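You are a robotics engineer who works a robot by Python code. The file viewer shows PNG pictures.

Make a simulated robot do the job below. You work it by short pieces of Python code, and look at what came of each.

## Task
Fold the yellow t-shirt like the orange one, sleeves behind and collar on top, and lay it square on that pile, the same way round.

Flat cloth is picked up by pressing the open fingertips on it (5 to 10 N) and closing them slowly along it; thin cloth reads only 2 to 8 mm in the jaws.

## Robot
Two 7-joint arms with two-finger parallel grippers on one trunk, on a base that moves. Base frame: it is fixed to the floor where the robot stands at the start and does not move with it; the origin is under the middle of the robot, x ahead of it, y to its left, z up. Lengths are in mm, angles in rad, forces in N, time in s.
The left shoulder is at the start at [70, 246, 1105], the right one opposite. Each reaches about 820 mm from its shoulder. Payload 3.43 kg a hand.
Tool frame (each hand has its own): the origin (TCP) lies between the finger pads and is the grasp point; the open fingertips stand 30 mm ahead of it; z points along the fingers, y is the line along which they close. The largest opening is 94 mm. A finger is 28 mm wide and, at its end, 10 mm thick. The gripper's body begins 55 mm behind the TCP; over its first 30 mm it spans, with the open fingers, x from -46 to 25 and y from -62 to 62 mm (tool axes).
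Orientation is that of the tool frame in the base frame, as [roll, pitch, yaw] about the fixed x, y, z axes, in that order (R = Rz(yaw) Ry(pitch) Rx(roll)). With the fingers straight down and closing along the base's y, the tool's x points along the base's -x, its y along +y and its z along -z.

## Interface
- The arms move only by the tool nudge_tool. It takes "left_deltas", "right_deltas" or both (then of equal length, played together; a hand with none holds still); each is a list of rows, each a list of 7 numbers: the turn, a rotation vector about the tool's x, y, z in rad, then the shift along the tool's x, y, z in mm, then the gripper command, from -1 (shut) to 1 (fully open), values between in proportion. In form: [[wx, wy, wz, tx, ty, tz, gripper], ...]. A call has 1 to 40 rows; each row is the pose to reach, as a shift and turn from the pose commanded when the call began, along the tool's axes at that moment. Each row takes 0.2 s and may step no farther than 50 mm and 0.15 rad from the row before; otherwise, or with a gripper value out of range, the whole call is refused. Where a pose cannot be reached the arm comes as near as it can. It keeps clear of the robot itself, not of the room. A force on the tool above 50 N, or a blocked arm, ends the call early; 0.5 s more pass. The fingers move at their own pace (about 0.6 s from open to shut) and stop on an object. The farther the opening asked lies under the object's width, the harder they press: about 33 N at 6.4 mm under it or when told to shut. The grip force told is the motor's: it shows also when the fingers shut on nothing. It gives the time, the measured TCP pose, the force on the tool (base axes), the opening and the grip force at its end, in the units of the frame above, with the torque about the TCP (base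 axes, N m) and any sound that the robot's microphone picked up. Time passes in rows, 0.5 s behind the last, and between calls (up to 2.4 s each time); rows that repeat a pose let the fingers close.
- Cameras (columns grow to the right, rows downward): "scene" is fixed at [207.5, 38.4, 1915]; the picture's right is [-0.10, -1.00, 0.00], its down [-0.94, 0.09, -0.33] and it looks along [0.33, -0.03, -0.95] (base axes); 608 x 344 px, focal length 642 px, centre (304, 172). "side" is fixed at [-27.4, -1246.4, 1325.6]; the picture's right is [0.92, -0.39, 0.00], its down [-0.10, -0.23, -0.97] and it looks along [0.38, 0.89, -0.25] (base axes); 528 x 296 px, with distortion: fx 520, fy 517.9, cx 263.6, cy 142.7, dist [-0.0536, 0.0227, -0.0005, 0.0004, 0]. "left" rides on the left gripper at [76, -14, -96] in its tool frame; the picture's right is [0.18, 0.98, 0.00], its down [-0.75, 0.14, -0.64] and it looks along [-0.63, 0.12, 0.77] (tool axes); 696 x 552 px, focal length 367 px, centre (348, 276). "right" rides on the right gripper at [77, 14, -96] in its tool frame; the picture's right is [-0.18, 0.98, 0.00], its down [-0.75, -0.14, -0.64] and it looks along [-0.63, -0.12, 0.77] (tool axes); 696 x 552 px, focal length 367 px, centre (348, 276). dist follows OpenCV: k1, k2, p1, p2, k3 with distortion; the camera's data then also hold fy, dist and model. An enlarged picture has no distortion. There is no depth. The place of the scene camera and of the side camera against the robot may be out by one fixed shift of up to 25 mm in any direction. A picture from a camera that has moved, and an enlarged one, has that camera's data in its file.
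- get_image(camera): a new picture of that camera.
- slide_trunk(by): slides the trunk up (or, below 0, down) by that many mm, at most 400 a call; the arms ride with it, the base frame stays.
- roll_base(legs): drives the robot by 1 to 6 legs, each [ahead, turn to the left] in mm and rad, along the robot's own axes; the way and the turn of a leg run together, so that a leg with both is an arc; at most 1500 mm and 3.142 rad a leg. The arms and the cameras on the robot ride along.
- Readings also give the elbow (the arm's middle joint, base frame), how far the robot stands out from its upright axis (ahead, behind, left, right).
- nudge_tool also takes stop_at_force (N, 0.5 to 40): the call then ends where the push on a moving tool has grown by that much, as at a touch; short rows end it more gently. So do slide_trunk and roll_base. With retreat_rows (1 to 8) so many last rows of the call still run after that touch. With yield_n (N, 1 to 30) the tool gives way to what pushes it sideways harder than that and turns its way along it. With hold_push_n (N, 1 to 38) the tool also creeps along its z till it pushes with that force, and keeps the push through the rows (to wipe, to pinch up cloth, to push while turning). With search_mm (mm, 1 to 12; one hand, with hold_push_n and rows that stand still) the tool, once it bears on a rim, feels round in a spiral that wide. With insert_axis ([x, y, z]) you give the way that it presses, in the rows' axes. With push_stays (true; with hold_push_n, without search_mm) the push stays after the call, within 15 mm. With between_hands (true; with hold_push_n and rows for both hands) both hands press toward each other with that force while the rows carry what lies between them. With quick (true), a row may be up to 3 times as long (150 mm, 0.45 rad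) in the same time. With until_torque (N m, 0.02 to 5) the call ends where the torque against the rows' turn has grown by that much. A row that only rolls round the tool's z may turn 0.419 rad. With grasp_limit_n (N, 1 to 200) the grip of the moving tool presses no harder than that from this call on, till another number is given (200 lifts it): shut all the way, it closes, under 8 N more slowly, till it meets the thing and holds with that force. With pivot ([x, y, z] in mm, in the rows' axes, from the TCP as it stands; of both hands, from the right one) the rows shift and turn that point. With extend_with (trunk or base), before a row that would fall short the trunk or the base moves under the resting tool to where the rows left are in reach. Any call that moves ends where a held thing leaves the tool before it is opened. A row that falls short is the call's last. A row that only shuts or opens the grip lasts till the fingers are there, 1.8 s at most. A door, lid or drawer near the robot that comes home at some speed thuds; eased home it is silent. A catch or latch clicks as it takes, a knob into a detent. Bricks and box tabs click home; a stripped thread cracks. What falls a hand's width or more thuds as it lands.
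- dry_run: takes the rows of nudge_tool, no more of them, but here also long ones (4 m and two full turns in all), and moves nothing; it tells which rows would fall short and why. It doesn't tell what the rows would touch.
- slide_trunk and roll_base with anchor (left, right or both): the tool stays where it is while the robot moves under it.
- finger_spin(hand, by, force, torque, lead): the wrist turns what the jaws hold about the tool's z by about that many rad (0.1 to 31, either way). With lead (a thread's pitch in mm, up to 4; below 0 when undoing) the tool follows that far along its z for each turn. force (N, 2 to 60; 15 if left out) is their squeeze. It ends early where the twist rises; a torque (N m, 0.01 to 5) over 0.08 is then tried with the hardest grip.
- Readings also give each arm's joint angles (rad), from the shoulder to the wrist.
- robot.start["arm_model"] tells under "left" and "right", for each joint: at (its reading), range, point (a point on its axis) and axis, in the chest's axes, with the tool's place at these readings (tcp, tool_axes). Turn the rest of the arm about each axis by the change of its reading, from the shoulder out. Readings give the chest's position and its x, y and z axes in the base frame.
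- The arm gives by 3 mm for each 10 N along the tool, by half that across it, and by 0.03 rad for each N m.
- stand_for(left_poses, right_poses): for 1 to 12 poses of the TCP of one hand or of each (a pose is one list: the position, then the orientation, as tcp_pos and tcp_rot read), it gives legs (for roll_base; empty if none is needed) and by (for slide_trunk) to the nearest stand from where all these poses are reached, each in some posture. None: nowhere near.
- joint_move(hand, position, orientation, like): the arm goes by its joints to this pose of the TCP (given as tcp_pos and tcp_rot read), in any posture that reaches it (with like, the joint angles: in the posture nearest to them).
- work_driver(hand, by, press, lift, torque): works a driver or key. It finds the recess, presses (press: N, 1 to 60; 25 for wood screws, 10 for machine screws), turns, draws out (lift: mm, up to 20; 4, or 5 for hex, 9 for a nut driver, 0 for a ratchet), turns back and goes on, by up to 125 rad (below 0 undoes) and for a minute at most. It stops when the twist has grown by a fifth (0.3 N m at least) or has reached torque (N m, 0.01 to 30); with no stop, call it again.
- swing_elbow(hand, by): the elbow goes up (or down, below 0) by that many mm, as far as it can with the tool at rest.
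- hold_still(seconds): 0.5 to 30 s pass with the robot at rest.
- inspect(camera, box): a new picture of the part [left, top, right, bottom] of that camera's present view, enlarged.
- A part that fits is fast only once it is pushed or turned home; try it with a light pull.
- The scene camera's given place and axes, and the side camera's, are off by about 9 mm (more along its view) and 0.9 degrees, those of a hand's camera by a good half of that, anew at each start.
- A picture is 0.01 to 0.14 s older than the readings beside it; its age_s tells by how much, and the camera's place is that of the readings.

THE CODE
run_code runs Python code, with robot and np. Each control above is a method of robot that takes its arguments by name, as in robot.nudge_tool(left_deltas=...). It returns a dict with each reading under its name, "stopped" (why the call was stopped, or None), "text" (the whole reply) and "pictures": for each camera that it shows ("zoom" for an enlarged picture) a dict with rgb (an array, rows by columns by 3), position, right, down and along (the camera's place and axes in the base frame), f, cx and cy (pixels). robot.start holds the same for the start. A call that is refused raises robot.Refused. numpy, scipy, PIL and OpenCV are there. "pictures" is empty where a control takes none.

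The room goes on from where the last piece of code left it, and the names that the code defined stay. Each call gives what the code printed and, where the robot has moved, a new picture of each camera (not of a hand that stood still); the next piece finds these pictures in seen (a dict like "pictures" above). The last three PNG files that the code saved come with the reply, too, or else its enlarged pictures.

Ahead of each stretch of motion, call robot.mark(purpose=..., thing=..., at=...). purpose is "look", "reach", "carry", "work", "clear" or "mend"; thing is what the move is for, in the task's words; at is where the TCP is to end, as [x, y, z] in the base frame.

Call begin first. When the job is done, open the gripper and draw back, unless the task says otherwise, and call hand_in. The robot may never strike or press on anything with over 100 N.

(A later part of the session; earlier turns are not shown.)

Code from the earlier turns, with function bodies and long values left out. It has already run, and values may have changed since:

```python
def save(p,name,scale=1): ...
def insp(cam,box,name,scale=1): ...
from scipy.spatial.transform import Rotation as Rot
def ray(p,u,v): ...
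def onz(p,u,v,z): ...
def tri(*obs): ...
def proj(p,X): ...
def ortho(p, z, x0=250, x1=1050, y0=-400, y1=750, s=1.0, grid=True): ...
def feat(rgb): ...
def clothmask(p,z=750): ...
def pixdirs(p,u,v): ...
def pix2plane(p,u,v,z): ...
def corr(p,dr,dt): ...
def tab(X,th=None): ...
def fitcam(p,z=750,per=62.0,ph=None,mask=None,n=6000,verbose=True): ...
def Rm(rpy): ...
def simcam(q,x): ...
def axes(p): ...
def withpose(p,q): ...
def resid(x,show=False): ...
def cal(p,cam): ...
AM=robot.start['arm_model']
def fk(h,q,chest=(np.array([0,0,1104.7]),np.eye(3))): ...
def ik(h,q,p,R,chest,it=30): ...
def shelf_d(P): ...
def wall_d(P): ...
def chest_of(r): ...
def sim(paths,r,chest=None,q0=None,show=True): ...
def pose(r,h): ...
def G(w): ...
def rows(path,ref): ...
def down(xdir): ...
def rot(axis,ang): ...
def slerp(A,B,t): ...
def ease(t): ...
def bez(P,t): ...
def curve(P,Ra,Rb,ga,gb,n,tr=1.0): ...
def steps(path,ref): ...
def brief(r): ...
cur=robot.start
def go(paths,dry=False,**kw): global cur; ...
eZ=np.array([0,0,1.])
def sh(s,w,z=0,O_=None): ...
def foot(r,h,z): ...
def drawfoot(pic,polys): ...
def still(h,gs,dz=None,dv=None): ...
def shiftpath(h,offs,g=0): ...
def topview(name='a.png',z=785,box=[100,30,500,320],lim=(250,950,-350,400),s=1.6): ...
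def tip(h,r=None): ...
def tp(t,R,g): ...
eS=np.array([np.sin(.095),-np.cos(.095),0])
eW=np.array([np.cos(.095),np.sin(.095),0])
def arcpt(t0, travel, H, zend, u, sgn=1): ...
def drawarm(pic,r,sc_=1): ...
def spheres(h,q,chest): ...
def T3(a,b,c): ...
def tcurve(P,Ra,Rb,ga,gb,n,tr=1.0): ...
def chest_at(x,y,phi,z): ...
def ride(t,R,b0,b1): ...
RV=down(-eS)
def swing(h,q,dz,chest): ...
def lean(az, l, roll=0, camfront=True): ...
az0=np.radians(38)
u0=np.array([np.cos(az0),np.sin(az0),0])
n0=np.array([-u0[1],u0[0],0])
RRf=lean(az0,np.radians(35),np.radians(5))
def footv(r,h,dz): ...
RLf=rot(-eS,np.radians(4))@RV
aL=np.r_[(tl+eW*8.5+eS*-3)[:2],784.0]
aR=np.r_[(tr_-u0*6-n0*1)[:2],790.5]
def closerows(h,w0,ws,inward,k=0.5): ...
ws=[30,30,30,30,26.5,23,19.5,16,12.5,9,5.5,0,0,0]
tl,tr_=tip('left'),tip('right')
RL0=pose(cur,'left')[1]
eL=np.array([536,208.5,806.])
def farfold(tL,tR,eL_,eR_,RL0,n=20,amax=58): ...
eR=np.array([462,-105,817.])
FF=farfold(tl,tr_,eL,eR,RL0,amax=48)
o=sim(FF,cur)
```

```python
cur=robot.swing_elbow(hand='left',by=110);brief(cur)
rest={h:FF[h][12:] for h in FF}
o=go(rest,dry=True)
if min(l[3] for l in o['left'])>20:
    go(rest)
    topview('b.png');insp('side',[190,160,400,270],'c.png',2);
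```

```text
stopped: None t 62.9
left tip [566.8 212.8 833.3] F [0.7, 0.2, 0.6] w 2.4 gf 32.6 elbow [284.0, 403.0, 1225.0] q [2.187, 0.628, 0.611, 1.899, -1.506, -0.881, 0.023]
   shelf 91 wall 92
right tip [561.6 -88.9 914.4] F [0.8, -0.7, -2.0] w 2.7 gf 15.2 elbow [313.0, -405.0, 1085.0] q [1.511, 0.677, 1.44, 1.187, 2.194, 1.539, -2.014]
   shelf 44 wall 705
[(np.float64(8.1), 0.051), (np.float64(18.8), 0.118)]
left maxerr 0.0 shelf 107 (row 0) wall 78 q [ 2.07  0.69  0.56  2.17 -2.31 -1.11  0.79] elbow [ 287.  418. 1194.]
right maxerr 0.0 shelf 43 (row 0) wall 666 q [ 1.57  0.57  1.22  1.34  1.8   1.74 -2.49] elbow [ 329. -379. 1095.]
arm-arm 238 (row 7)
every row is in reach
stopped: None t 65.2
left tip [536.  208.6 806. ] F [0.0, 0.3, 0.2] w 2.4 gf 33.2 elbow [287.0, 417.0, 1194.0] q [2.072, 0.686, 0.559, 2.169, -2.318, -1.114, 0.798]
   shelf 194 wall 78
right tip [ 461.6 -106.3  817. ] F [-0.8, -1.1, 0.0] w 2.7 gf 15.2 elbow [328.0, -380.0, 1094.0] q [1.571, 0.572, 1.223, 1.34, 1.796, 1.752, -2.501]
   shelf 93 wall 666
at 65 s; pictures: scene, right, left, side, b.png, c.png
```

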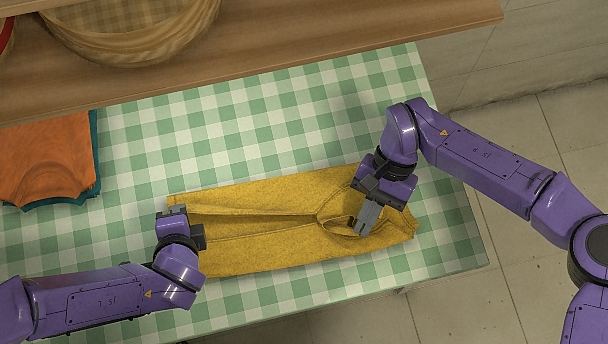

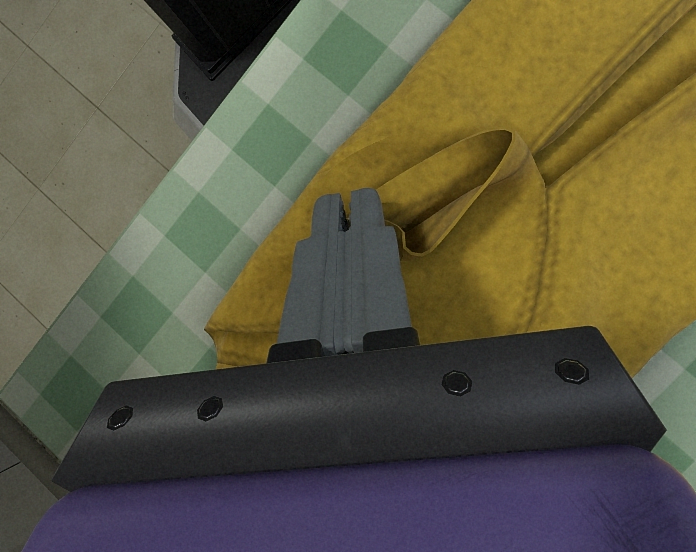

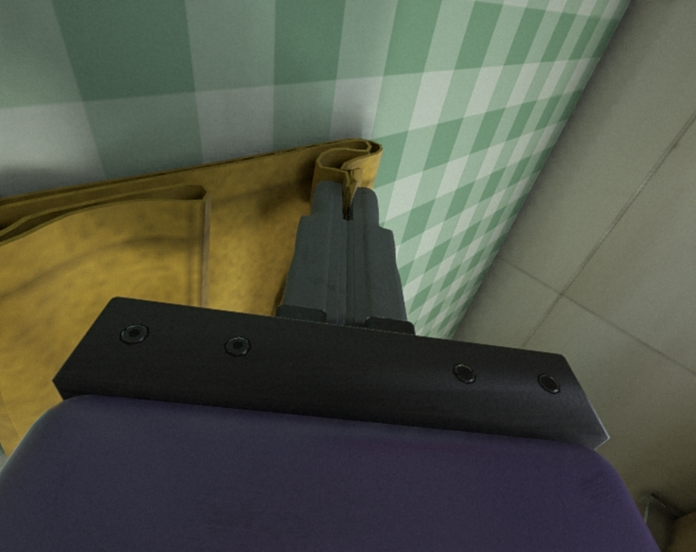

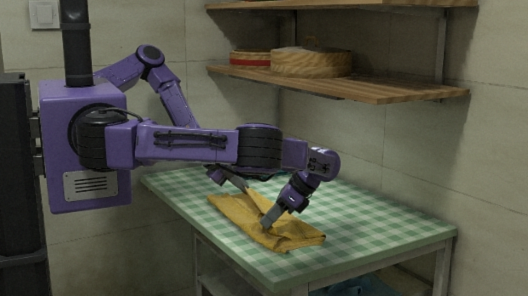

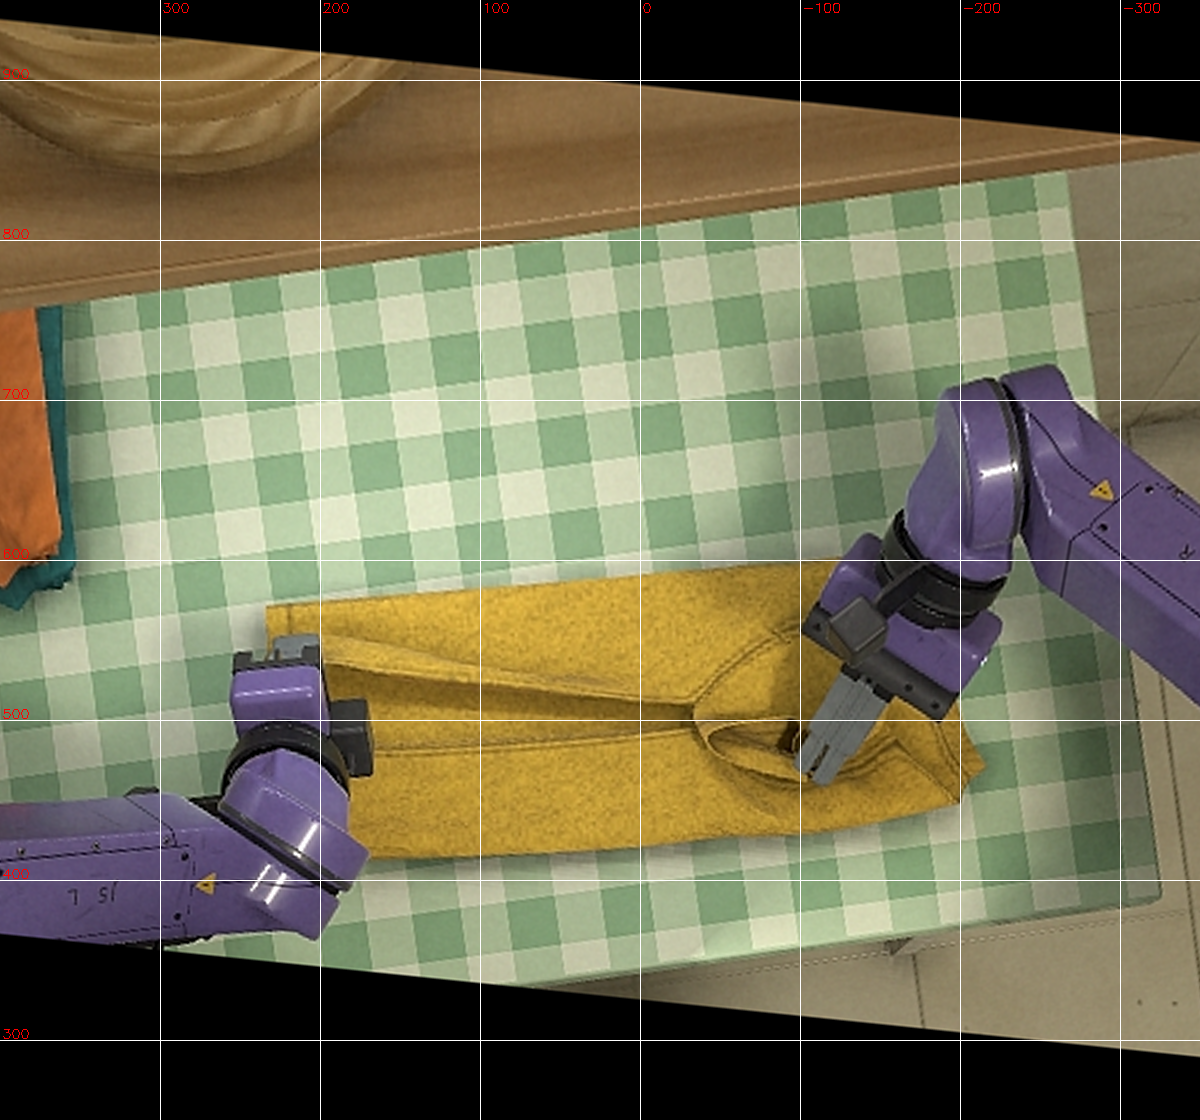

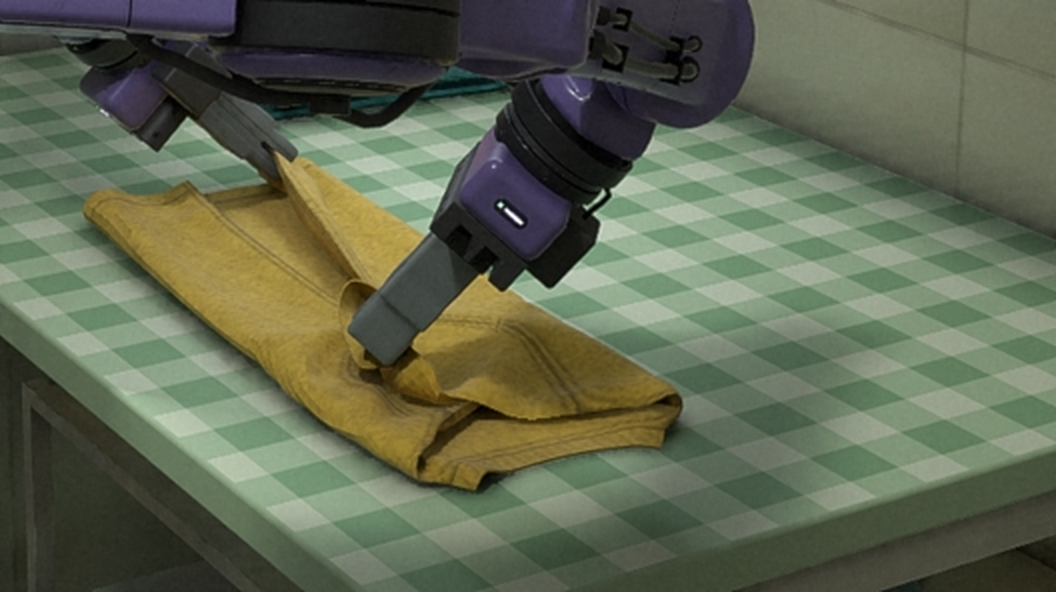

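```python
tl,tr_=tip('left'),tip('right');Rl=pose(cur,'left')[1];Rr=pose(cur,'right')[1]
offL=[(0,5,0),(-2,9,0),(-6,9,8),(-12,7,12),(-20,4,12),(-29,3,12),(-39,5,14),(-48,14,18),(-54,26,24)]
offR=[(0,0,0),(0,0,0),(0,1,9),(0,4,16),(0,10,18),(0,18,20),(0,26,22),(0,34,24),(0,40,26)]
P11={'left':[tp(tl+eW*a+eZ*b,Rl,g) for a,b,g in offL],'right':[tp(tr_+eZ*b-eS*b*0.3,Rr,g) for a,b,g in offR]}
o=sim(P11,cur)
robot.mark(purpose='clear',thing='yellow t-shirt (far flap)',at=list(map(float,P11['right'][-1][0])))
go(P11)
topview('b.png');insp('side',[190,160,400,270],'c.png',2);
```

```text
left maxerr 0.2 shelf 188 (row 1) wall 59 q [ 2.17  0.76  0.53  2.38 -2.27 -1.26  0.86] elbow [ 266.  435. 1208.]
right maxerr 0.1 shelf 58 (row 8) wall 655 q [ 1.64  0.57  1.25  1.38  1.81  1.8  -2.46] elbow [ 328. -380. 1112.]
arm-arm 231 (row 8)
stopped: None t 67.7
left tip [482.  203.3 832.1] F [-0.3, 2.4, 0.3] w 24.3 gf 0.1 elbow [267.0, 433.0, 1211.0] q [2.183, 0.749, 0.527, 2.386, -2.265, -1.255, 0.871]
   shelf 205 wall 61
right tip [460.9 -94.  856.6] F [-0.8, -1.1, 0.1] w 26.7 gf 0.1 elbow [329.0, -380.0, 1112.0] q [1.637, 0.572, 1.248, 1.381, 1.805, 1.798, -2.457]
   shelf 58 wall 654
at 68 s; pictures: scene, right, left, side, b.png, c.png
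```

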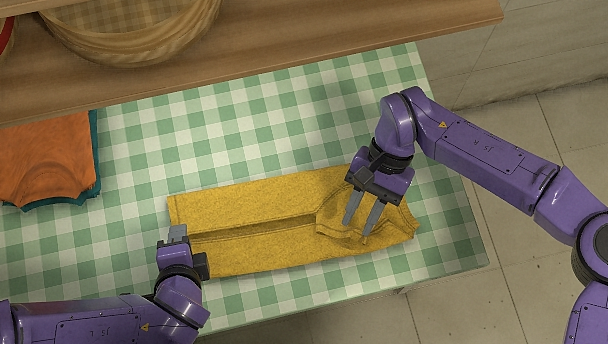

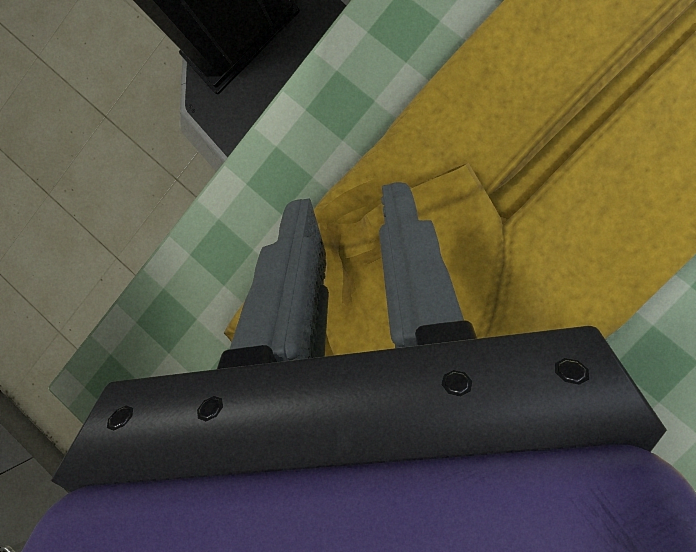

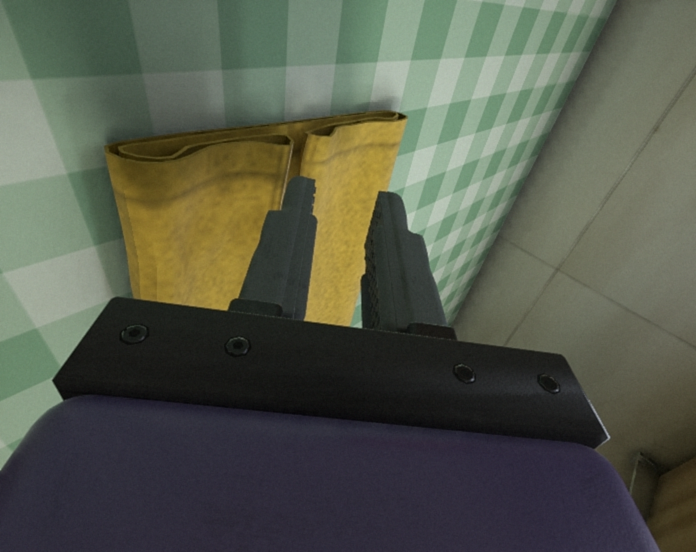

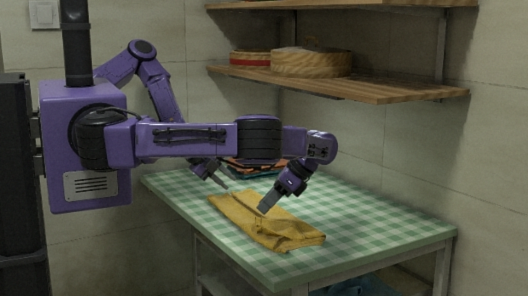

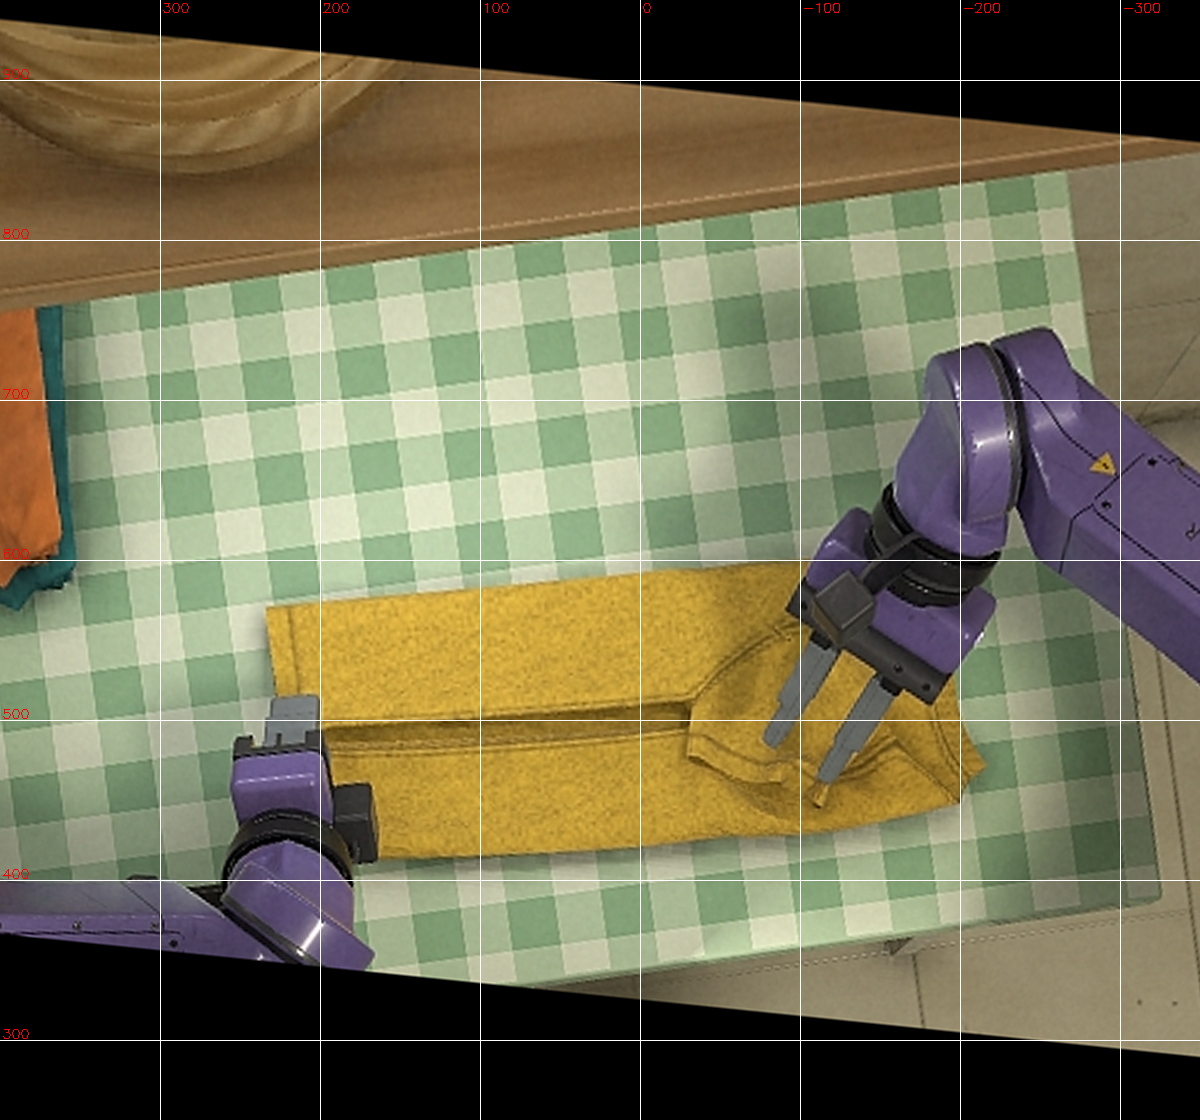

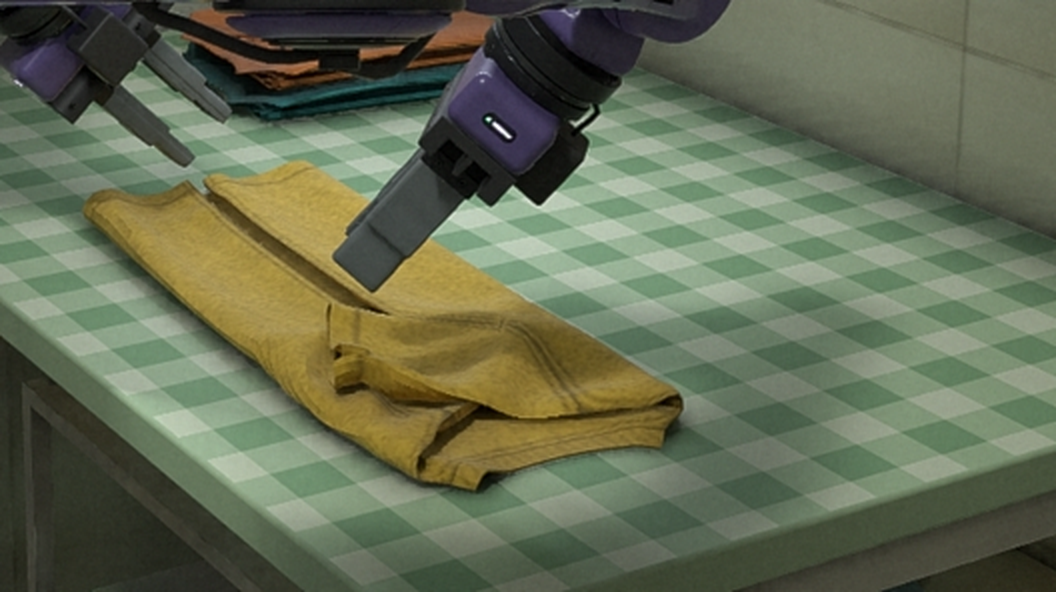

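```python
q4=cal(insp('left',[80,80,440,220],'a.png',1.6),'left')
q5=cal(insp('side',[195,175,295,225],'b.png',2),'side')
def grip(yaw,tilt,ln,camfar):
    # closing along the strip; tilt>0: wrist toward +eS (collar); ln>0: wrist toward the robot
    w=np.array([np.cos(yaw),np.sin(yaw),0]);s=np.array([w[1],-w[0],0])
    R=down(w if camfar else -w)
    R=rot(s,np.radians(ln))@R
    return rot(w,np.radians(tilt))@R
print(grip(0.1,20,0,True)[:,2],grip(0.1,0,20,True)[:,2])
HC0=np.array([490.5,224.5,0]);yawS=0.075
w_=np.array([np.cos(yawS),np.sin(yawS),0]);s_=np.array([w_[1],-w_[0],0])
def fold3(D,lnL,lnR,camR,tmax=50,H=120,n1=7,n2=22):
    P={'left':[],'right':[]}
    for h,wo,ln,cf in (('left',55,lnL,True),('right',-55,lnR,camR)):
        t0=HC0+w_*wo+s_*26+eZ*790
        for i in range(0,n1+1):
            k=ease(i/n1);P[h].append(tp(t0-s_*D*k+eZ*25*min(1,2*k),grip(yawS,-14+34*k,ln[0],cf),0))
        t1=t0-s_*D+eZ*25
        for u in np.linspace(0,1,n2+1)[1:]:
            a=np.pi*u;k=0.5*(1-np.cos(a))/2+0.5*u
            P[h].append(tp(t1+s_*405*k+eZ*(H*np.sin(a)**1.2+5*u),grip(yawS,20+(tmax-20)*min(1,u*1.6),ln[0]+(ln[1]-ln[0])*min(1,2*u),cf),0))
    return P
def approach(P,r,b1,n=24):
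    out={};b0=np.array(r['robot x, y, heading'])
    for h in P:
        t,R=ride(tip(h,r),pose(r,h)[1],b0,b1);p,R1,_=P[h][0];t1=p+30*R1[:,2]
        out[h]=tcurve([t,t+eZ*20,t1+eZ*60,t1],R,R1,30,30,n)
    return out
for phi in (-0.1,-0.25):
  for camR in (False,True):
    b1=np.array([68,-5,phi]);ch=chest_at(*b1,1105);print('----',phi,camR)
    P=fold3(120,(0,8),(25,30),camR)
    o=sim(approach(P,cur,b1),cur,chest=ch);o2=sim(P,cur,chest=ch,q0={h:o[h][-1][0] for h in o})
    for h in o2: print('   ',h,[round(l[1]) for l in o2[h]])
```

```text
[-0.03414504  0.34031147 -0.93969262] [ 0.34031147  0.03414504 -0.93969262]
---- -0.1 False
left maxerr 0.2 shelf 46 (row 23) wall 81 q [ 2.39  0.06 -0.14  1.97 -2.63  0.58 -0.71] elbow [ 381.  233. 1297.]
right maxerr 46.1 shelf 21 (row 5) wall 328 q [ 0.92 -0.35  1.61  1.41 -0.38  2.33 -2.59] elbow [ 333. -151.  947.]
arm-arm -10 (row 14)
left maxerr 227.5 shelf 28 (row 19) wall 230 q [ 2.42 -0.36  0.27  1.72 -2.84  0.63 -0.11] elbow [ 349.  104. 1287.]
right maxerr 66.4 shelf 182 (row 16) wall 274 q [ 0.48  1.14  2.09  2.36  0.73  0.61 -2.07] elbow [ 167. -515.  983.]
arm-arm 29 (row 8)
    left [0, 0, 0, 0, 0, 0, 0, 7, 19, 31, 45, 58, 72, 86, 100, 113, 126, 139, 152, 166, 180, 191, 197, 203, 210, 212, 216, 221, 224, 227]
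    right [46, 49, 50, 56, 52, 58, 61, 66, 61, 35, 0, 0, 0, 0, 0, 0, 0, 0, 0, 0, 0, 0, 0, 0, 0, 0, 0, 0, 0, 0]
---- -0.1 True
left maxerr 0.2 shelf 46 (row 23) wall 81 q [ 2.39  0.06 -0.14  1.97 -2.63  0.58 -0.71] elbow [ 381.  233. 1297.]
right maxerr 39.8 shelf 41 (row 1) wall 318 q [ 1.13 -0.36  1.48  1.42 -0.02  2.13  0.8 ] elbow [ 359. -151.  991.]
arm-arm 17 (row 17)
left maxerr 227.5 shelf 28 (row 19) wall 230 q [ 2.42 -0.36  0.27  1.72 -2.84  0.63 -0.11] elbow [ 349.  104. 1287.]
right maxerr 75.6 shelf 151 (row 15) wall 269 q [0.82 1.19 1.74 2.36 0.67 0.49 1.28] elbow [ 189. -523. 1016.]
arm-arm 18 (row 9)
    left [0, 0, 0, 0, 0, 0, 0, 7, 19, 31, 45, 58, 72, 86, 100, 113, 126, 139, 152, 166, 180, 191, 197, 203, 210, 212, 216, 221, 224, 227]
    right [40, 46, 44, 52, 58, 64, 70, 76, 50, 29, 0, 0, 0, 0, 0, 0, 0, 0, 0, 0, 0, 0, 0, 0, 0, 0, 0, 0, 0, 0]
---- -0.25 False
left maxerr 0.2 shelf 39 (row 23) wall 115 q [ 2.48  0.22 -0.29  2.1  -2.62  0.5  -0.76] elbow [ 404.  237. 1308.]
right maxerr 85.2 shelf 51 (row 4) wall 359 q [ 0.77 -0.35  1.62  1.45 -0.5   2.31 -2.7 ] elbow [ 285. -182.  919.]
arm-arm 1 (row 14)
left maxerr 210.2 shelf 24 (row 24) wall 236 q [ 2.41 -0.34  0.14  1.76 -2.84  0.69 -0.05] elbow [ 368.   68. 1287.]
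right maxerr 136.3 shelf 182 (row 16) wall 316 q [ 1.02  0.97  1.59  2.24  0.82  0.51 -1.98] elbow [ 175. -516. 1007.]
arm-arm 34 (row 10)
    left [0, 0, 0, 0, 0, 0, 0, 0, 0, 14, 29, 44, 60, 75, 90, 104, 118, 131, 144, 157, 171, 181, 186, 190, 194, 198, 201, 205, 208, 210]
    right [85, 89, 73, 98, 109, 119, 128, 136, 106, 80, 62, 34, 0, 0, 0, 0, 0, 0, 0, 0, 0, 0, 0, 0, 0, 0, 0, 0, 0, 0]
---- -0.25 True
left maxerr 0.2 shelf 39 (row 23) wall 115 q [ 2.48  0.22 -0.29  2.1  -2.62  0.5  -0.76] elbow [ 404.  237. 1308.]
right maxerr 66.8 shelf 66 (row 0) wall 348 q [ 1.04 -0.37  1.46  1.49 -0.07  2.01  0.76] elbow [ 322. -188.  970.]
arm-arm 21 (row 18)
left maxerr 210.2 shelf 24 (row 24) wall 236 q [ 2.41 -0.34  0.14  1.76 -2.84  0.69 -0.05] elbow [ 368.   68. 1287.]
right maxerr 126.4 shelf 151 (row 15) wall 311 q [0.59 0.91 2.02 2.24 0.82 0.74 0.85] elbow [ 139. -497.  947.]
arm-arm 25 (row 11)
    left [0, 0, 0, 0, 0, 0, 0, 0, 0, 14, 29, 44, 60, 75, 90, 104, 118, 131, 144, 157, 171, 181, 186, 190, 194, 198, 201, 205, 208, 210]
    right [67, 81, 88, 95, 103, 110, 119, 126, 87, 85, 47, 27, 0, 0, 0, 0, 0, 0, 0, 0, 0, 0, 0, 0, 0, 0, 0, 0, 0, 0]
at 68 s; pictures: a.png, b.png
```

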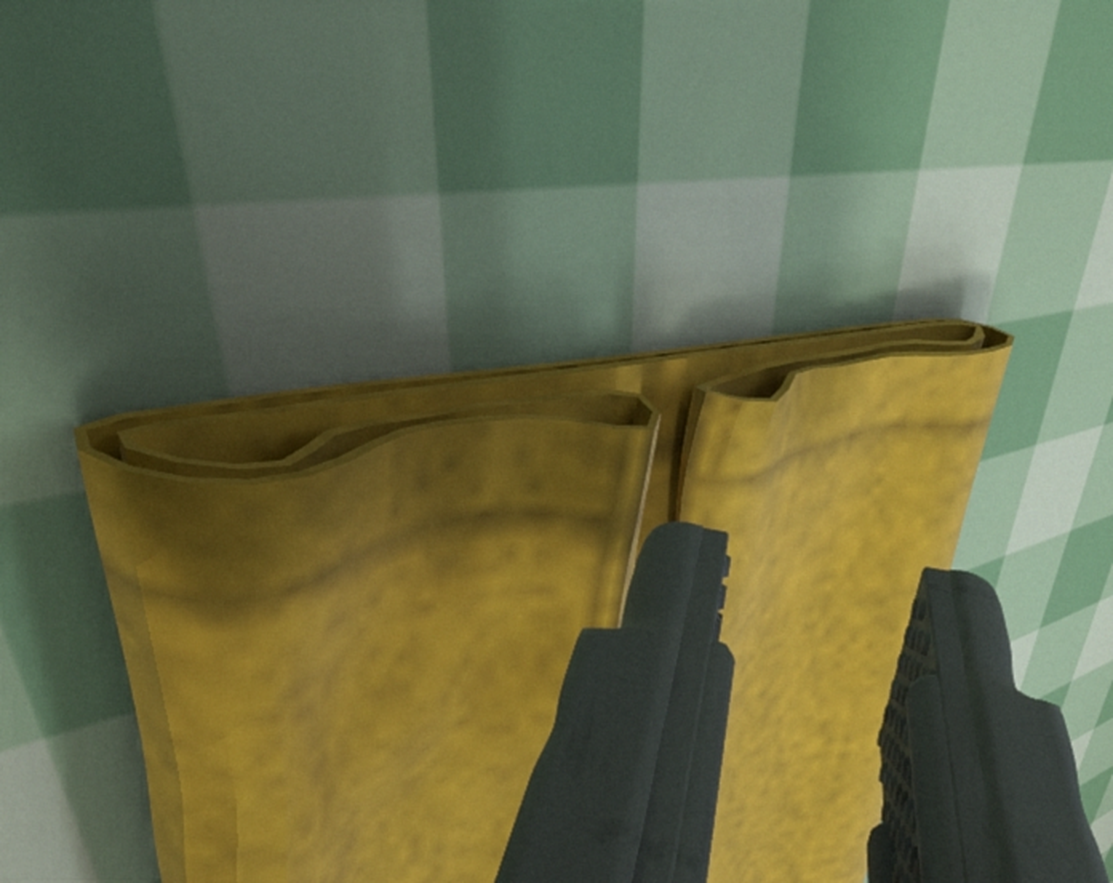

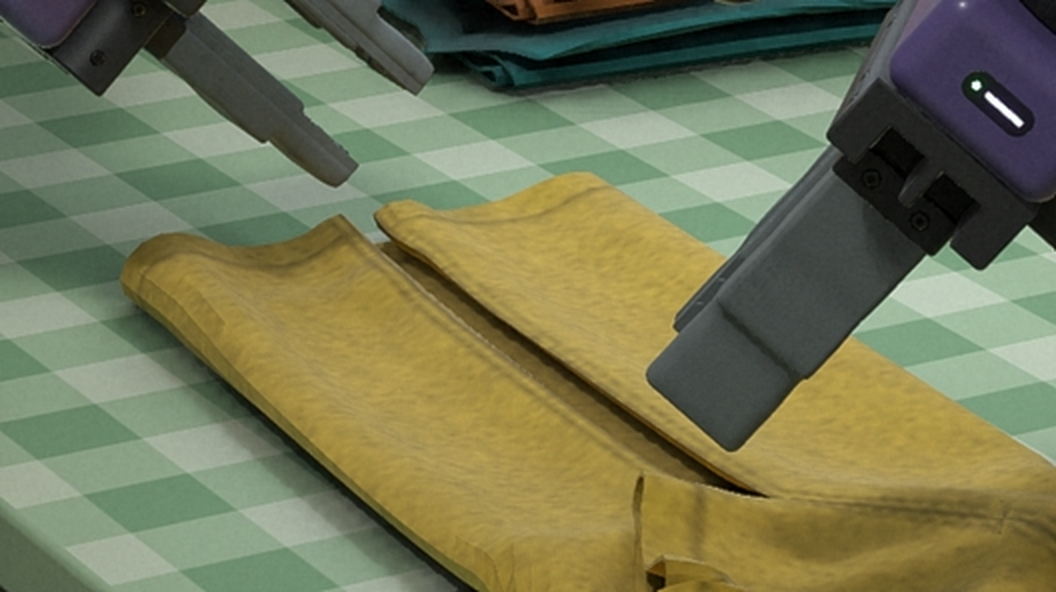

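```python
def base_of(r): return np.array(r['robot x, y, heading'],float)
def ik(h,q,p,R,chest,it=40):
    q=np.array(q,float);rg=np.array(AM[h]['range']);lo,hi=rg[:,0]+.03,rg[:,1]-.03
    for _ in range(it):
        p0,R0_,pts,axs=fk(h,q,chest)
        e=np.r_[p-p0,200*Rot.from_matrix(R@R0_.T).as_rotvec()]
        if np.linalg.norm(e)<0.2: break
        J=np.vstack([np.cross(axs,p0-pts).T,200*axs.T]);free=np.ones(7,bool)
        for _2 in range(4):
            Jf=J*free
            dq=Jf.T@np.linalg.solve(Jf@Jf.T+100*np.eye(6),e)
            bad=((q<=lo+1e-3)&(dq<0))|((q>=hi-1e-3)&(dq>0))
            if not bad.any(): break
            free&=~bad
        q=np.clip(q+dq*min(1,0.2/max(1e-9,np.abs(dq).max())),lo,hi)
    return q,np.linalg.norm(e)
def topres(path,b1,r=None):
    b0=base_of(cur if r is None else r);return [(*ride(p,R,b1,b0),g) for p,R,g in path]
def dry(paths):
    n=len(next(iter(paths.values())));idx=np.unique(np.linspace(0,n-1,min(n,40)).round().astype(int))
    print(robot.dry_run(**{h+'_deltas':rows([paths[h][i] for i in idx],pose(cur,h)) for h in paths})['text'])
def fold3(D,lnL,lnR,camR,tmax=38,H=115,n1=7,n2=22):
    P={'left':[],'right':[]}
    for h,wo,ln,cf in (('left',55,lnL,True),('right',-55,lnR,camR)):
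        t0=HC0+w_*wo+s_*26+eZ*790
        for i in range(0,n1+1):
            k=ease(i/n1);P[h].append(tp(t0-s_*D*k+eZ*25*min(1,2*k),grip(yawS,-14+30*k,ln[0],cf),0))
        t1=t0-s_*D+eZ*25
        for u in np.linspace(0,1,n2+1)[1:]:
            a=np.pi*u;k=0.5*(1-np.cos(a))/2+0.5*u
            P[h].append(tp(t1+s_*405*k+eZ*(H*np.sin(a)**1.2+5*u),grip(yawS,16+(tmax-16)*u,ln[0]+(ln[1]-ln[0])*min(1,2*u),cf),0))
    return P
def sim_turn(paths,q,b0,b1,zc,n=10):
    q=dict(q);worst=0
    for k in np.linspace(0,1,n+1)[1:]:
        b=b0+(b1-b0)*k
        for h in paths:
            q[h],e=ik(h,q[h],paths[h][0],paths[h][1],chest_at(*b,zc));worst=max(worst,e)
    print('turn err %.1f'%worst,{h:q[h].round(2) for h in q});return q
for camR in (False,True):
  for phi1,phi2,isw in ((0.33,-0.2,19),):
    b1=np.array([68,10,phi1]);b2=np.array([68,10,phi2]);print('----',camR,phi1,phi2)
    P=fold3(100,(0,14),(24,34),camR)
    A=approach(P,cur,b1)
    o=sim(A,cur,chest=chest_at(*b1,1105))
    o2=sim({h:P[h][:isw+1] for h in P},cur,chest=chest_at(*b1,1105),q0={h:o[h][-1][0] for h in o})
    for h in o2: print('   ',h,[round(l[1]) for l in o2[h]])
    q=sim_turn({h:P[h][isw] for h in P},{h:o2[h][-1][0] for h in o2},b1,b2,1105)
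    o3=sim({h:P[h][isw:] for h in P},cur,chest=chest_at(*b2,1105),q0=q)
    for h in o3: print('   ',h,[round(l[1]) for l in o3[h]])
    dry({h:topres(A[h][::2]+P[h][:isw+1],b1) for h in P})
```

```text
---- False 0.33 -0.2
left maxerr 0.1 shelf 59 (row 22) wall -28 q [ 2.22 -0.37  0.13  1.49 -2.81  0.85 -0.53] elbow [ 309.  238. 1243.]
right maxerr 0.2 shelf -5 (row 6) wall 277 q [ 1.87 -0.23  1.01  1.64  1.09  1.6  -1.6 ] elbow [ 438.  -27. 1172.]
arm-arm -45 (row 14)
left maxerr 144.7 shelf 27 (row 19) wall 206 q [ 2.83 -0.37  0.53  1.87 -2.83  0.51 -0.31] elbow [ 192.  187. 1349.]
right maxerr 40.9 shelf 95 (row 9) wall 238 q [ 2.21  0.61  1.08  2.48  0.76  1.33 -1.09] elbow [ 460. -268. 1245.]
arm-arm -22 (row 19)
    left [0, 4, 14, 25, 37, 48, 57, 63, 67, 72, 77, 83, 89, 95, 102, 109, 116, 124, 133, 145]
    right [0, 0, 0, 0, 0, 0, 0, 0, 0, 0, 0, 0, 0, 0, 0, 0, 0, 5, 24, 41]
turn err 139.9 {'left': array([ 2.91, -0.37,  0.14,  2.18, -2.83,  0.52, -0.09]), 'right': array([ 2.07,  0.21,  1.23,  2.24,  0.72,  0.99, -1.15])}
left maxerr 183.9 shelf 32 (row 0) wall 283 q [ 2.43 -0.37  0.26  1.74 -2.83  0.53  0.02] elbow [ 356.   89. 1288.]
right maxerr 0.0 shelf 192 (row 0) wall 482 q [ 1.79  0.94  0.83  2.36  0.24  0.49 -1.18] elbow [ 228. -499. 1127.]
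arm-arm 35 (row 1)
    left [101, 110, 119, 127, 136, 145, 153, 162, 170, 177, 184]
    right [0, 0, 0, 0, 0, 0, 0, 0, 0, 0, 0]
right hand would fall short: row 31, 32 (row 31: joint 4 at its end (1 is at the shoulder); short by 22.0 mm and 0.017 rad; the last pose is in reach with the trunk moved by 150.0 mm; with extend_with the robot looks for a place from which the rows are in reach)
---- True 0.33 -0.2
left maxerr 0.1 shelf 59 (row 22) wall -28 q [ 2.22 -0.37  0.13  1.49 -2.81  0.85 -0.53] elbow [ 309.  238. 1243.]
right maxerr 0.1 shelf 15 (row 0) wall 277 q [ 1.68 -0.13  1.15  1.64  0.78  1.85  1.41] elbow [ 461.  -47. 1123.]
arm-arm -3 (row 16)
left maxerr 144.7 shelf 27 (row 19) wall 206 q [ 2.83 -0.37  0.53  1.87 -2.83  0.51 -0.31] elbow [ 192.  187. 1349.]
right maxerr 40.9 shelf 72 (row 13) wall 234 q [1.95 0.69 1.28 2.48 0.6  1.55 1.87] elbow [ 482. -281. 1186.]
arm-arm -4 (row 19)
    left [0, 4, 14, 25, 37, 48, 57, 63, 67, 72, 77, 83, 89, 95, 102, 109, 116, 124, 133, 145]
    right [0, 0, 0, 0, 0, 0, 0, 0, 0, 0, 0, 0, 0, 0, 0, 0, 0, 5, 24, 41]
turn err 139.9 {'left': array([ 2.91, -0.37,  0.14,  2.18, -2.83,  0.52, -0.09]), 'right': array([1.89, 0.27, 1.33, 2.24, 0.63, 1.16, 1.83])}
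left maxerr 183.9 shelf 32 (row 0) wall 283 q [ 2.43 -0.37  0.26  1.74 -2.83  0.53  0.02] elbow [ 356.   89. 1288.]
right maxerr 0.0 shelf 159 (row 0) wall 476 q [1.62 1.02 1.   2.36 0.36 0.55 1.72] elbow [ 212. -508. 1098.]
arm-arm 34 (row 0)
    left [101, 110, 119, 127, 136, 145, 153, 162, 170, 177, 184]
    right [0, 0, 0, 0, 0, 0, 0, 0, 0, 0, 0]
left hand would fall short: row 14, 15, 16, 17, 18, 19, 20, 21, 22, 23, 24, 25, 26, 27, 28, 29, 30, 31, 32 (row 14: the arm would meet the robot's body; short by 10.0 mm and 0.052 rad; another posture of the arm reaches the last pose; with extend_with the robot looks for a place from which the rows are in reach)
right hand would fall short: row 31, 32 (row 31: joint 4 at its end (1 is at the shoulder); short by 23.0 mm and 0.017 rad; the last pose is in reach with the trunk moved by 150.0 mm; with extend_with the robot looks for a place from which the rows are in reach)
at 68 s; pictures: scene, side
```

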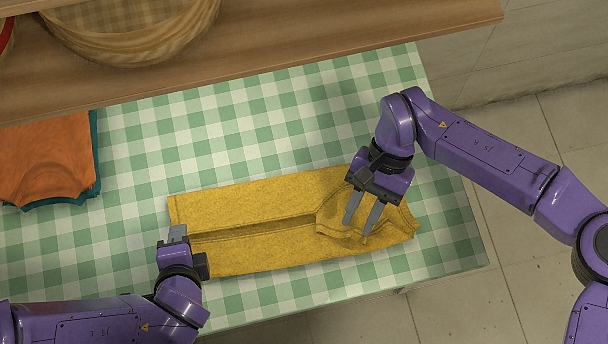

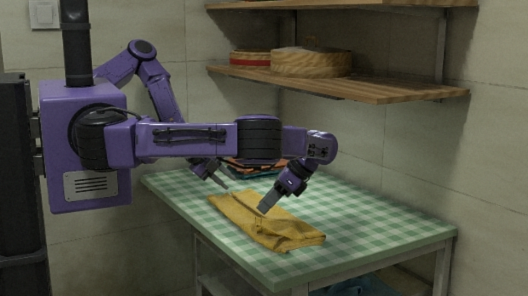

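```python
def manifold(h,q,p,R,chest,step=0.1,n=40):
    q,e=ik(h,q,p,R,chest,it=120)
    if e>1: return []
    rg=np.array(AM[h]['range']);out=[q]
    for sg in (1,-1):
        qq=q.copy();prev=None
        for i in range(n):
            p0,R0_,pts,axs=fk(h,qq,chest);J=np.vstack([np.cross(axs,p0-pts).T,200*axs.T]);nv=np.linalg.svd(J)[2][-1]
            nv=nv*(sg*np.sign(nv[2]) if prev is None else np.sign(nv@prev));prev=nv
            q2=qq+nv*step
            if (q2<rg[:,0]+.03).any() or (q2>rg[:,1]-.03).any(): break
            qq,e=ik(h,q2,p,R,chest)
            if e>1: break
            out.append(qq)
    return out
SEED={'left':np.array([2.1,0.2,0.5,1.6,-0.6,-1.0,0.]),'right':np.array([1.8,0.2,0.9,1.5,1.3,1.3,0.])}
def seed(h,p,R,chest):
    best=None
    for j7 in (-2.2,-1,0.2,1.4,2.4):
        s=SEED[h].copy();s[6]=j7;q,e=ik(h,s,p,R,chest,it=100)
        ok=e<1 and q[5]*SEED[h][5]>0
        c=(0 if ok else 100)+e+abs(q[6])
        if best is None or c<best[0]: best=(c,q)
    return best[1]
def pairs(poses,chest,label=''):
    M={h:manifold(h,seed(h,*poses[h][:2],chest),*poses[h][:2],chest) for h in poses}
    if not M['left'] or not M['right']: print(label,'unreachable',{h:len(M[h]) for h in M});return
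    S={h:[spheres(h,q,chest) for q in M[h]] for h in M}
    E={h:[min((shelf_d(s[:,:3])-s[:,3]).min(),(wall_d(s[:,:3])-s[:,3]).min()) for s in S[h]] for h in M}
    best=(-999,)
    for i,a in enumerate(S['left']):
        for j,b in enumerate(S['right']):
            d=(np.linalg.norm(a[:,None,:3]-b[None,:,:3],axis=2)-a[:,3:4]-b[None,:,3]).min()
            c=min(d,E['left'][i],E['right'][j])+0.01*(d+E['left'][i]+min(100,E['right'][j]))
            if c>best[0]: best=(c,d,i,j)
    _,d,i,j=best
    print(label,'arm %.0f envL %.0f envR %.0f'%(d,E['left'][i],E['right'][j]),'elbL',S['left'][i][4,:3].round(),'elbR',S['right'][j][4,:3].round(),M['left'][i].round(1),M['right'][j].round(1),len(M['left']),len(M['right']))
for far in ('left','right'):
    near='right' if far=='left' else 'left'
    P=fold3(120,(0,14),(26,36),False,tmax=34);Q={far:P['left'],near:P['right']}
    p1,p2=(0.25,-0.25) if far=='left' else (0.38,-0.12)
    print('far =',far)
    for i,phi in ((0,p1),(7,p1),(13,p1),(18,p1),(18,p2),(23,p2),(29,p2)):
        pairs({h:Q[h][i] for h in Q},chest_at(0,0,phi,1105),'row %d phi %.2f'%(i,phi))
```

```text
far = left
row 0 phi 0.25 arm 42 envL 64 envR 185 elbL [ 277.  308. 1201.] elbR [ 374.  -66. 1126.] [ 2.  -0.   0.4  1.2  0.1 -0.9 -2.8] [ 1.7 -0.2  1.1  1.4  0.9  1.7 -1.9] 40 32
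row 7 phi 0.25 arm 35 envL 47 envR 189 elbL [ 272.  276. 1224.] elbR [ 377.  -75. 1067.] [ 2.1 -0.1  0.2  1.2 -0.2 -1.1 -2.5] [ 1.5 -0.2  1.4  1.3  0.6  1.5 -1.6] 44 31
row 13 phi 0.25 arm 36 envL 25 envR 193 elbL [ 266.  348. 1199.] elbR [ 346. -122. 1272.] [ 2.   0.2  1.   1.3 -0.9 -1.7 -1.8] [ 2.2 -0.1  1.   1.9  1.1  0.9 -1. ] 34 49
row 18 phi 0.25 arm 39 envL 26 envR 193 elbL [ 267.  235. 1234.] elbR [ 320. -217. 1324.] [ 2.1 -0.2  0.9  1.2 -0.7 -1.6 -1.7] [ 2.5  0.2  0.8  2.3  0.8  0.8 -0.7] 26 55
row 18 phi -0.25 arm 48 envL 26 envR 193 elbL [ 382.  330. 1198.] elbR [ 230. -230. 1290.] [ 2.   0.7  1.1  1.8 -0.9 -2.1 -1.1] [ 2.3 -0.2  1.1  1.9  1.1  0.6 -1.1] 39 45
row 23 phi -0.25 arm 48 envL 62 envR 212 elbL [ 413.  211. 1164.] elbR [ 221. -303. 1297.] [ 1.8  0.3  1.2  1.5 -0.8 -2.2 -1. ] [ 2.4  0.1  0.8  2.1  0.5  0.4 -0.5] 29 61
row 29 phi -0.25 arm 48 envL 116 envR 262 elbL [ 355.   43. 1147.] elbR [ 236. -388. 1226.] [ 1.8 -0.4  0.5  0.9 -0.4 -1.8 -1.4] [ 2.1  0.3  0.6  2.1 -0.2  0.4 -0.2] 23 57
far = right
row 0 phi 0.38 arm 58 envL 169 envR 69 elbL [ 200.  315. 1278.] elbR [ 389.  -40. 1040.] [ 2.3 -0.1  0.4  2.  -2.8 -0.2  2.9] [ 1.3 -0.1  1.7  0.7  0.4  2.1  0.4] 48 39
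row 7 phi 0.38 arm 58 envL 214 envR 48 elbL [ 185.  229. 1304.] elbR [ 387.  -26. 1103.] [ 2.5 -0.3  0.3  2.1 -1.8 -0.3  1.9] [ 1.6 -0.2  1.1  0.7  1.8  1.2  0.7] 45 36
row 13 phi 0.38 arm 53 envL 193 envR 25 elbL [ 132.  201. 1343.] elbR [ 411. -138. 1229.] [ 2.7 -0.3  0.6  2.1 -1.2 -0.6  1.6] [2.1 0.2 0.9 1.4 2.  0.9 1. ] 41 46
row 18 phi 0.38 arm 48 envL 193 envR 38 elbL [ 152.  199. 1328.] elbR [ 417. -269.  995.] [ 2.6 -0.3  0.9  1.9 -1.1 -1.1  1.8] [1.  0.7 2.3 1.9 0.5 1.8 0.7] 27 48
row 18 phi -0.12 arm 48 envL 193 envR 38 elbL [ 169.  141. 1371.] elbR [ 330. -255. 1079.] [ 2.9 -0.2  0.6  2.3 -1.  -0.8  1.9] [ 1.5 -0.   1.8  1.2  1.   1.5  0.7] 31 43
row 23 phi -0.12 arm 48 envL 212 envR 63 elbL [ 251.  103. 1315.] elbR [ 287. -276. 1257.] [ 2.5 -0.3  0.8  1.9 -0.8 -1.3  2.1] [2.2 0.  0.7 1.5 2.8 0.6 0.2] 24 42
row 29 phi -0.12 arm 48 envL 203 envR 116 elbL [ 338.   79. 1156.] elbR [ 298. -356. 1193.] [ 1.8 -0.4  0.9  1.4 -1.  -2.   2.4] [ 2.   0.3  0.7  1.5  2.8  0.5 -0.1] 13 38
at 68 s; pictures: none, as the robot has not moved
```

```python
print('near corner',tri((q4,78/1.6,430/1.6),(q5,122/2,270/2)),'far corner',tri((q4,1013/1.6,338/1.6),(q5,595/2,175/2)))
print('flap edges',tri((q4,652/1.6,424/1.6),(q5,340/2,214/2)),tri((q4,697/1.6,388/1.6),(q5,375/2,214/2)))
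b0=base_of(cur);b1=b0+[0,0,0.25];print(b0)
RL3=grip(yawS,-14,0,True);RR3=grip(yawS,-14,26,False)
hL=HC0+w_*54+s_*12+eZ*822;hR=HC0-w_*48+s_*12+eZ*828
aL,RaL=ride(hL,RL3,b1,b0);aR,RaR=ride(hR,RR3,b1,b0);print(aL,aR)
tl,tr_=tip('left'),tip('right');Rl=pose(cur,'left')[1];Rr=pose(cur,'right')[1]
n=20
PA={'left':tcurve([tl,[540,170,838],[585,110,826],aL],Rl,RaL,24,34,n,0.85),'right':tcurve([tr_,[440,-80,862],[440,20,850],aR],Rr,RaR,26,34,n)}
o=go(PA,dry=True)
print([round(l[2]) for l in o['left']],[round(l[3]) for l in o['left']])
for h in o:
    S=spheres(h,o[h][-1][0],chest_at(*b1,1105));print(h,'after turn shelf %.0f wall %.0f'%((shelf_d(S[:,:3])-S[:,3]).min(),(wall_d(S[:,:3])-S[:,3]).min()))
```

```text
near corner (array([410.8, 217.7, 788.1]), [0.0, 0.0]) far corner (array([565.6, 230.3, 793. ]), [0.1, 0.1])
flap edges (array([479.2, 218.8, 796.1]), [0.3, 0.3]) (array([490.7, 222.2, 792.7]), [0.6, 0.6])
[-0.     1.6   -0.005]
[581.48382082  75.00037889 822.        ] [481.04171385  92.75940892 828.        ]
[(np.float64(12.4), 0.139), (np.float64(15.5), 0.08)]
left maxerr 0.1 shelf 19 (row 16) wall 60 q [ 2.14 -0.34 -0.06  1.27 -2.83  1.09 -0.6 ] elbow [ 316.  152. 1227.]
right maxerr 0.2 shelf 56 (row 1) wall 362 q [ 1.89 -0.3   1.03  1.36  1.13  1.61 -1.89] elbow [ 330. -135. 1173.]
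arm-arm 2 (row 15)
every row is in reach
[200, 195, 189, 182, 176, 163, 144, 125, 105, 87, 70, 56, 43, 33, 26, 22, 19, 20, 21, 21] [60, 60, 61, 66, 76, 92, 121, 168, 222, 233, 240, 244, 247, 249, 251, 253, 255, 256, 257, 257]
left after turn shelf 39 wall 220
right after turn shelf 203 wall 264
at 68 s; pictures: scene, side
```

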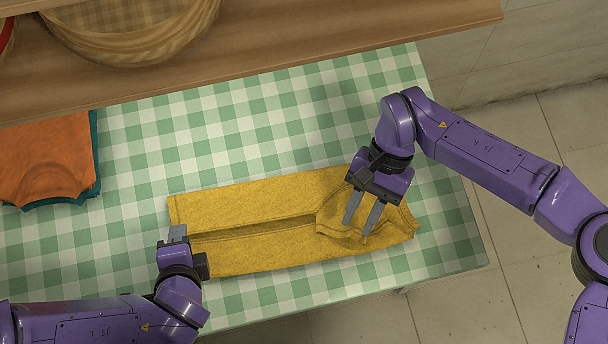

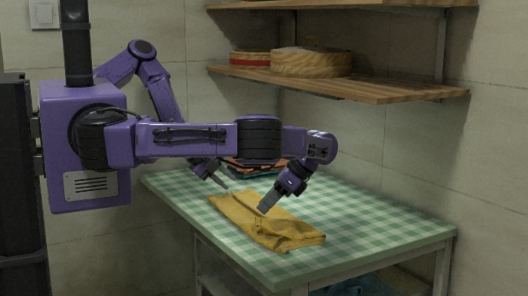

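```python
def tcurveR(P,Rs,ga,gb,n):
    out=[]
    for i in range(1,n+1):
        t=ease(i/n);L=list(Rs)
        while len(L)>1: L=[slerp(a,b,t) for a,b in zip(L,L[1:])]
        out.append(tp(bez(P,t),L[0],ga+(gb-ga)*min(1,1.3*i/n)))
    return out
Rm1=grip(np.radians(65),12,5,True);Rm2=grip(np.radians(20),12,-3,True)
PA={'left':tcurveR([tl,[520,150,836],[580,85,822],aL],[Rl,Rm1,Rm2,RaL],24,34,n),'right':tcurve([tr_,[440,-110,862],[425,-20,850],aR],Rr,RaR,26,34,n)}
o=go(PA,dry=True)
print([round(l[2]) for l in o['left']],[round(l[3]) for l in o['left']]);print([tuple(l[0][4:].round(1)) for l in o['left'][::3]])
print([round((np.linalg.norm(a[4][:,None,:3]-b[4][None,:,:3],axis=2)-a[4][:,3:4]-b[4][None,:,3]).min()) for a,b in zip(o['left'],o['right'])])
for h in o:
    S=spheres(h,o[h][-1][0],chest_at(*b1,1105));print(h,'after turn shelf %.0f wall %.0f'%((shelf_d(S[:,:3])-S[:,3]).min(),(wall_d(S[:,:3])-S[:,3]).min()))
```

```text
[(np.float64(13.9), 0.136), (np.float64(17.5), 0.08)]
left maxerr 0.2 shelf 24 (row 15) wall 68 q [ 1.67  0.42  1.2   1.27 -0.78 -1.36 -2.2 ] elbow [ 345.  340. 1122.]
right maxerr 0.2 shelf 56 (row 1) wall 362 q [ 1.88 -0.3   1.04  1.36  1.11  1.62 -1.9 ] elbow [ 332. -137. 1170.]
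arm-arm 17 (row 19)
every row is in reach
[195, 183, 172, 148, 122, 98, 77, 60, 47, 38, 32, 29, 27, 25, 25, 24, 25, 26, 27, 28] [68, 80, 94, 109, 120, 130, 141, 153, 165, 177, 185, 192, 195, 195, 192, 187, 181, 175, 169, 163]
[(np.float64(-2.2), np.float64(-1.1), np.float64(0.7)), (np.float64(-1.6), np.float64(-0.9), np.float64(0.0)), (np.float64(-1.0), np.float64(-1.1), np.float64(-0.7)), (np.float64(-0.8), np.float64(-1.3), np.float64(-1.1)), (np.float64(-0.7), np.float64(-1.4), np.float64(-1.5)), (np.float64(-0.8), np.float64(-1.4), np.float64(-1.8)), (np.float64(-0.8), np.float64(-1.4), np.float64(-2.1))]
[220, 208, 193, 173, 151, 128, 104, 83, 63, 48, 38, 33, 34, 35, 29, 25, 22, 20, 19, 17]
left after turn shelf 39 wall 76
right after turn shelf 203 wall 264
at 68 s; pictures: scene, side
```

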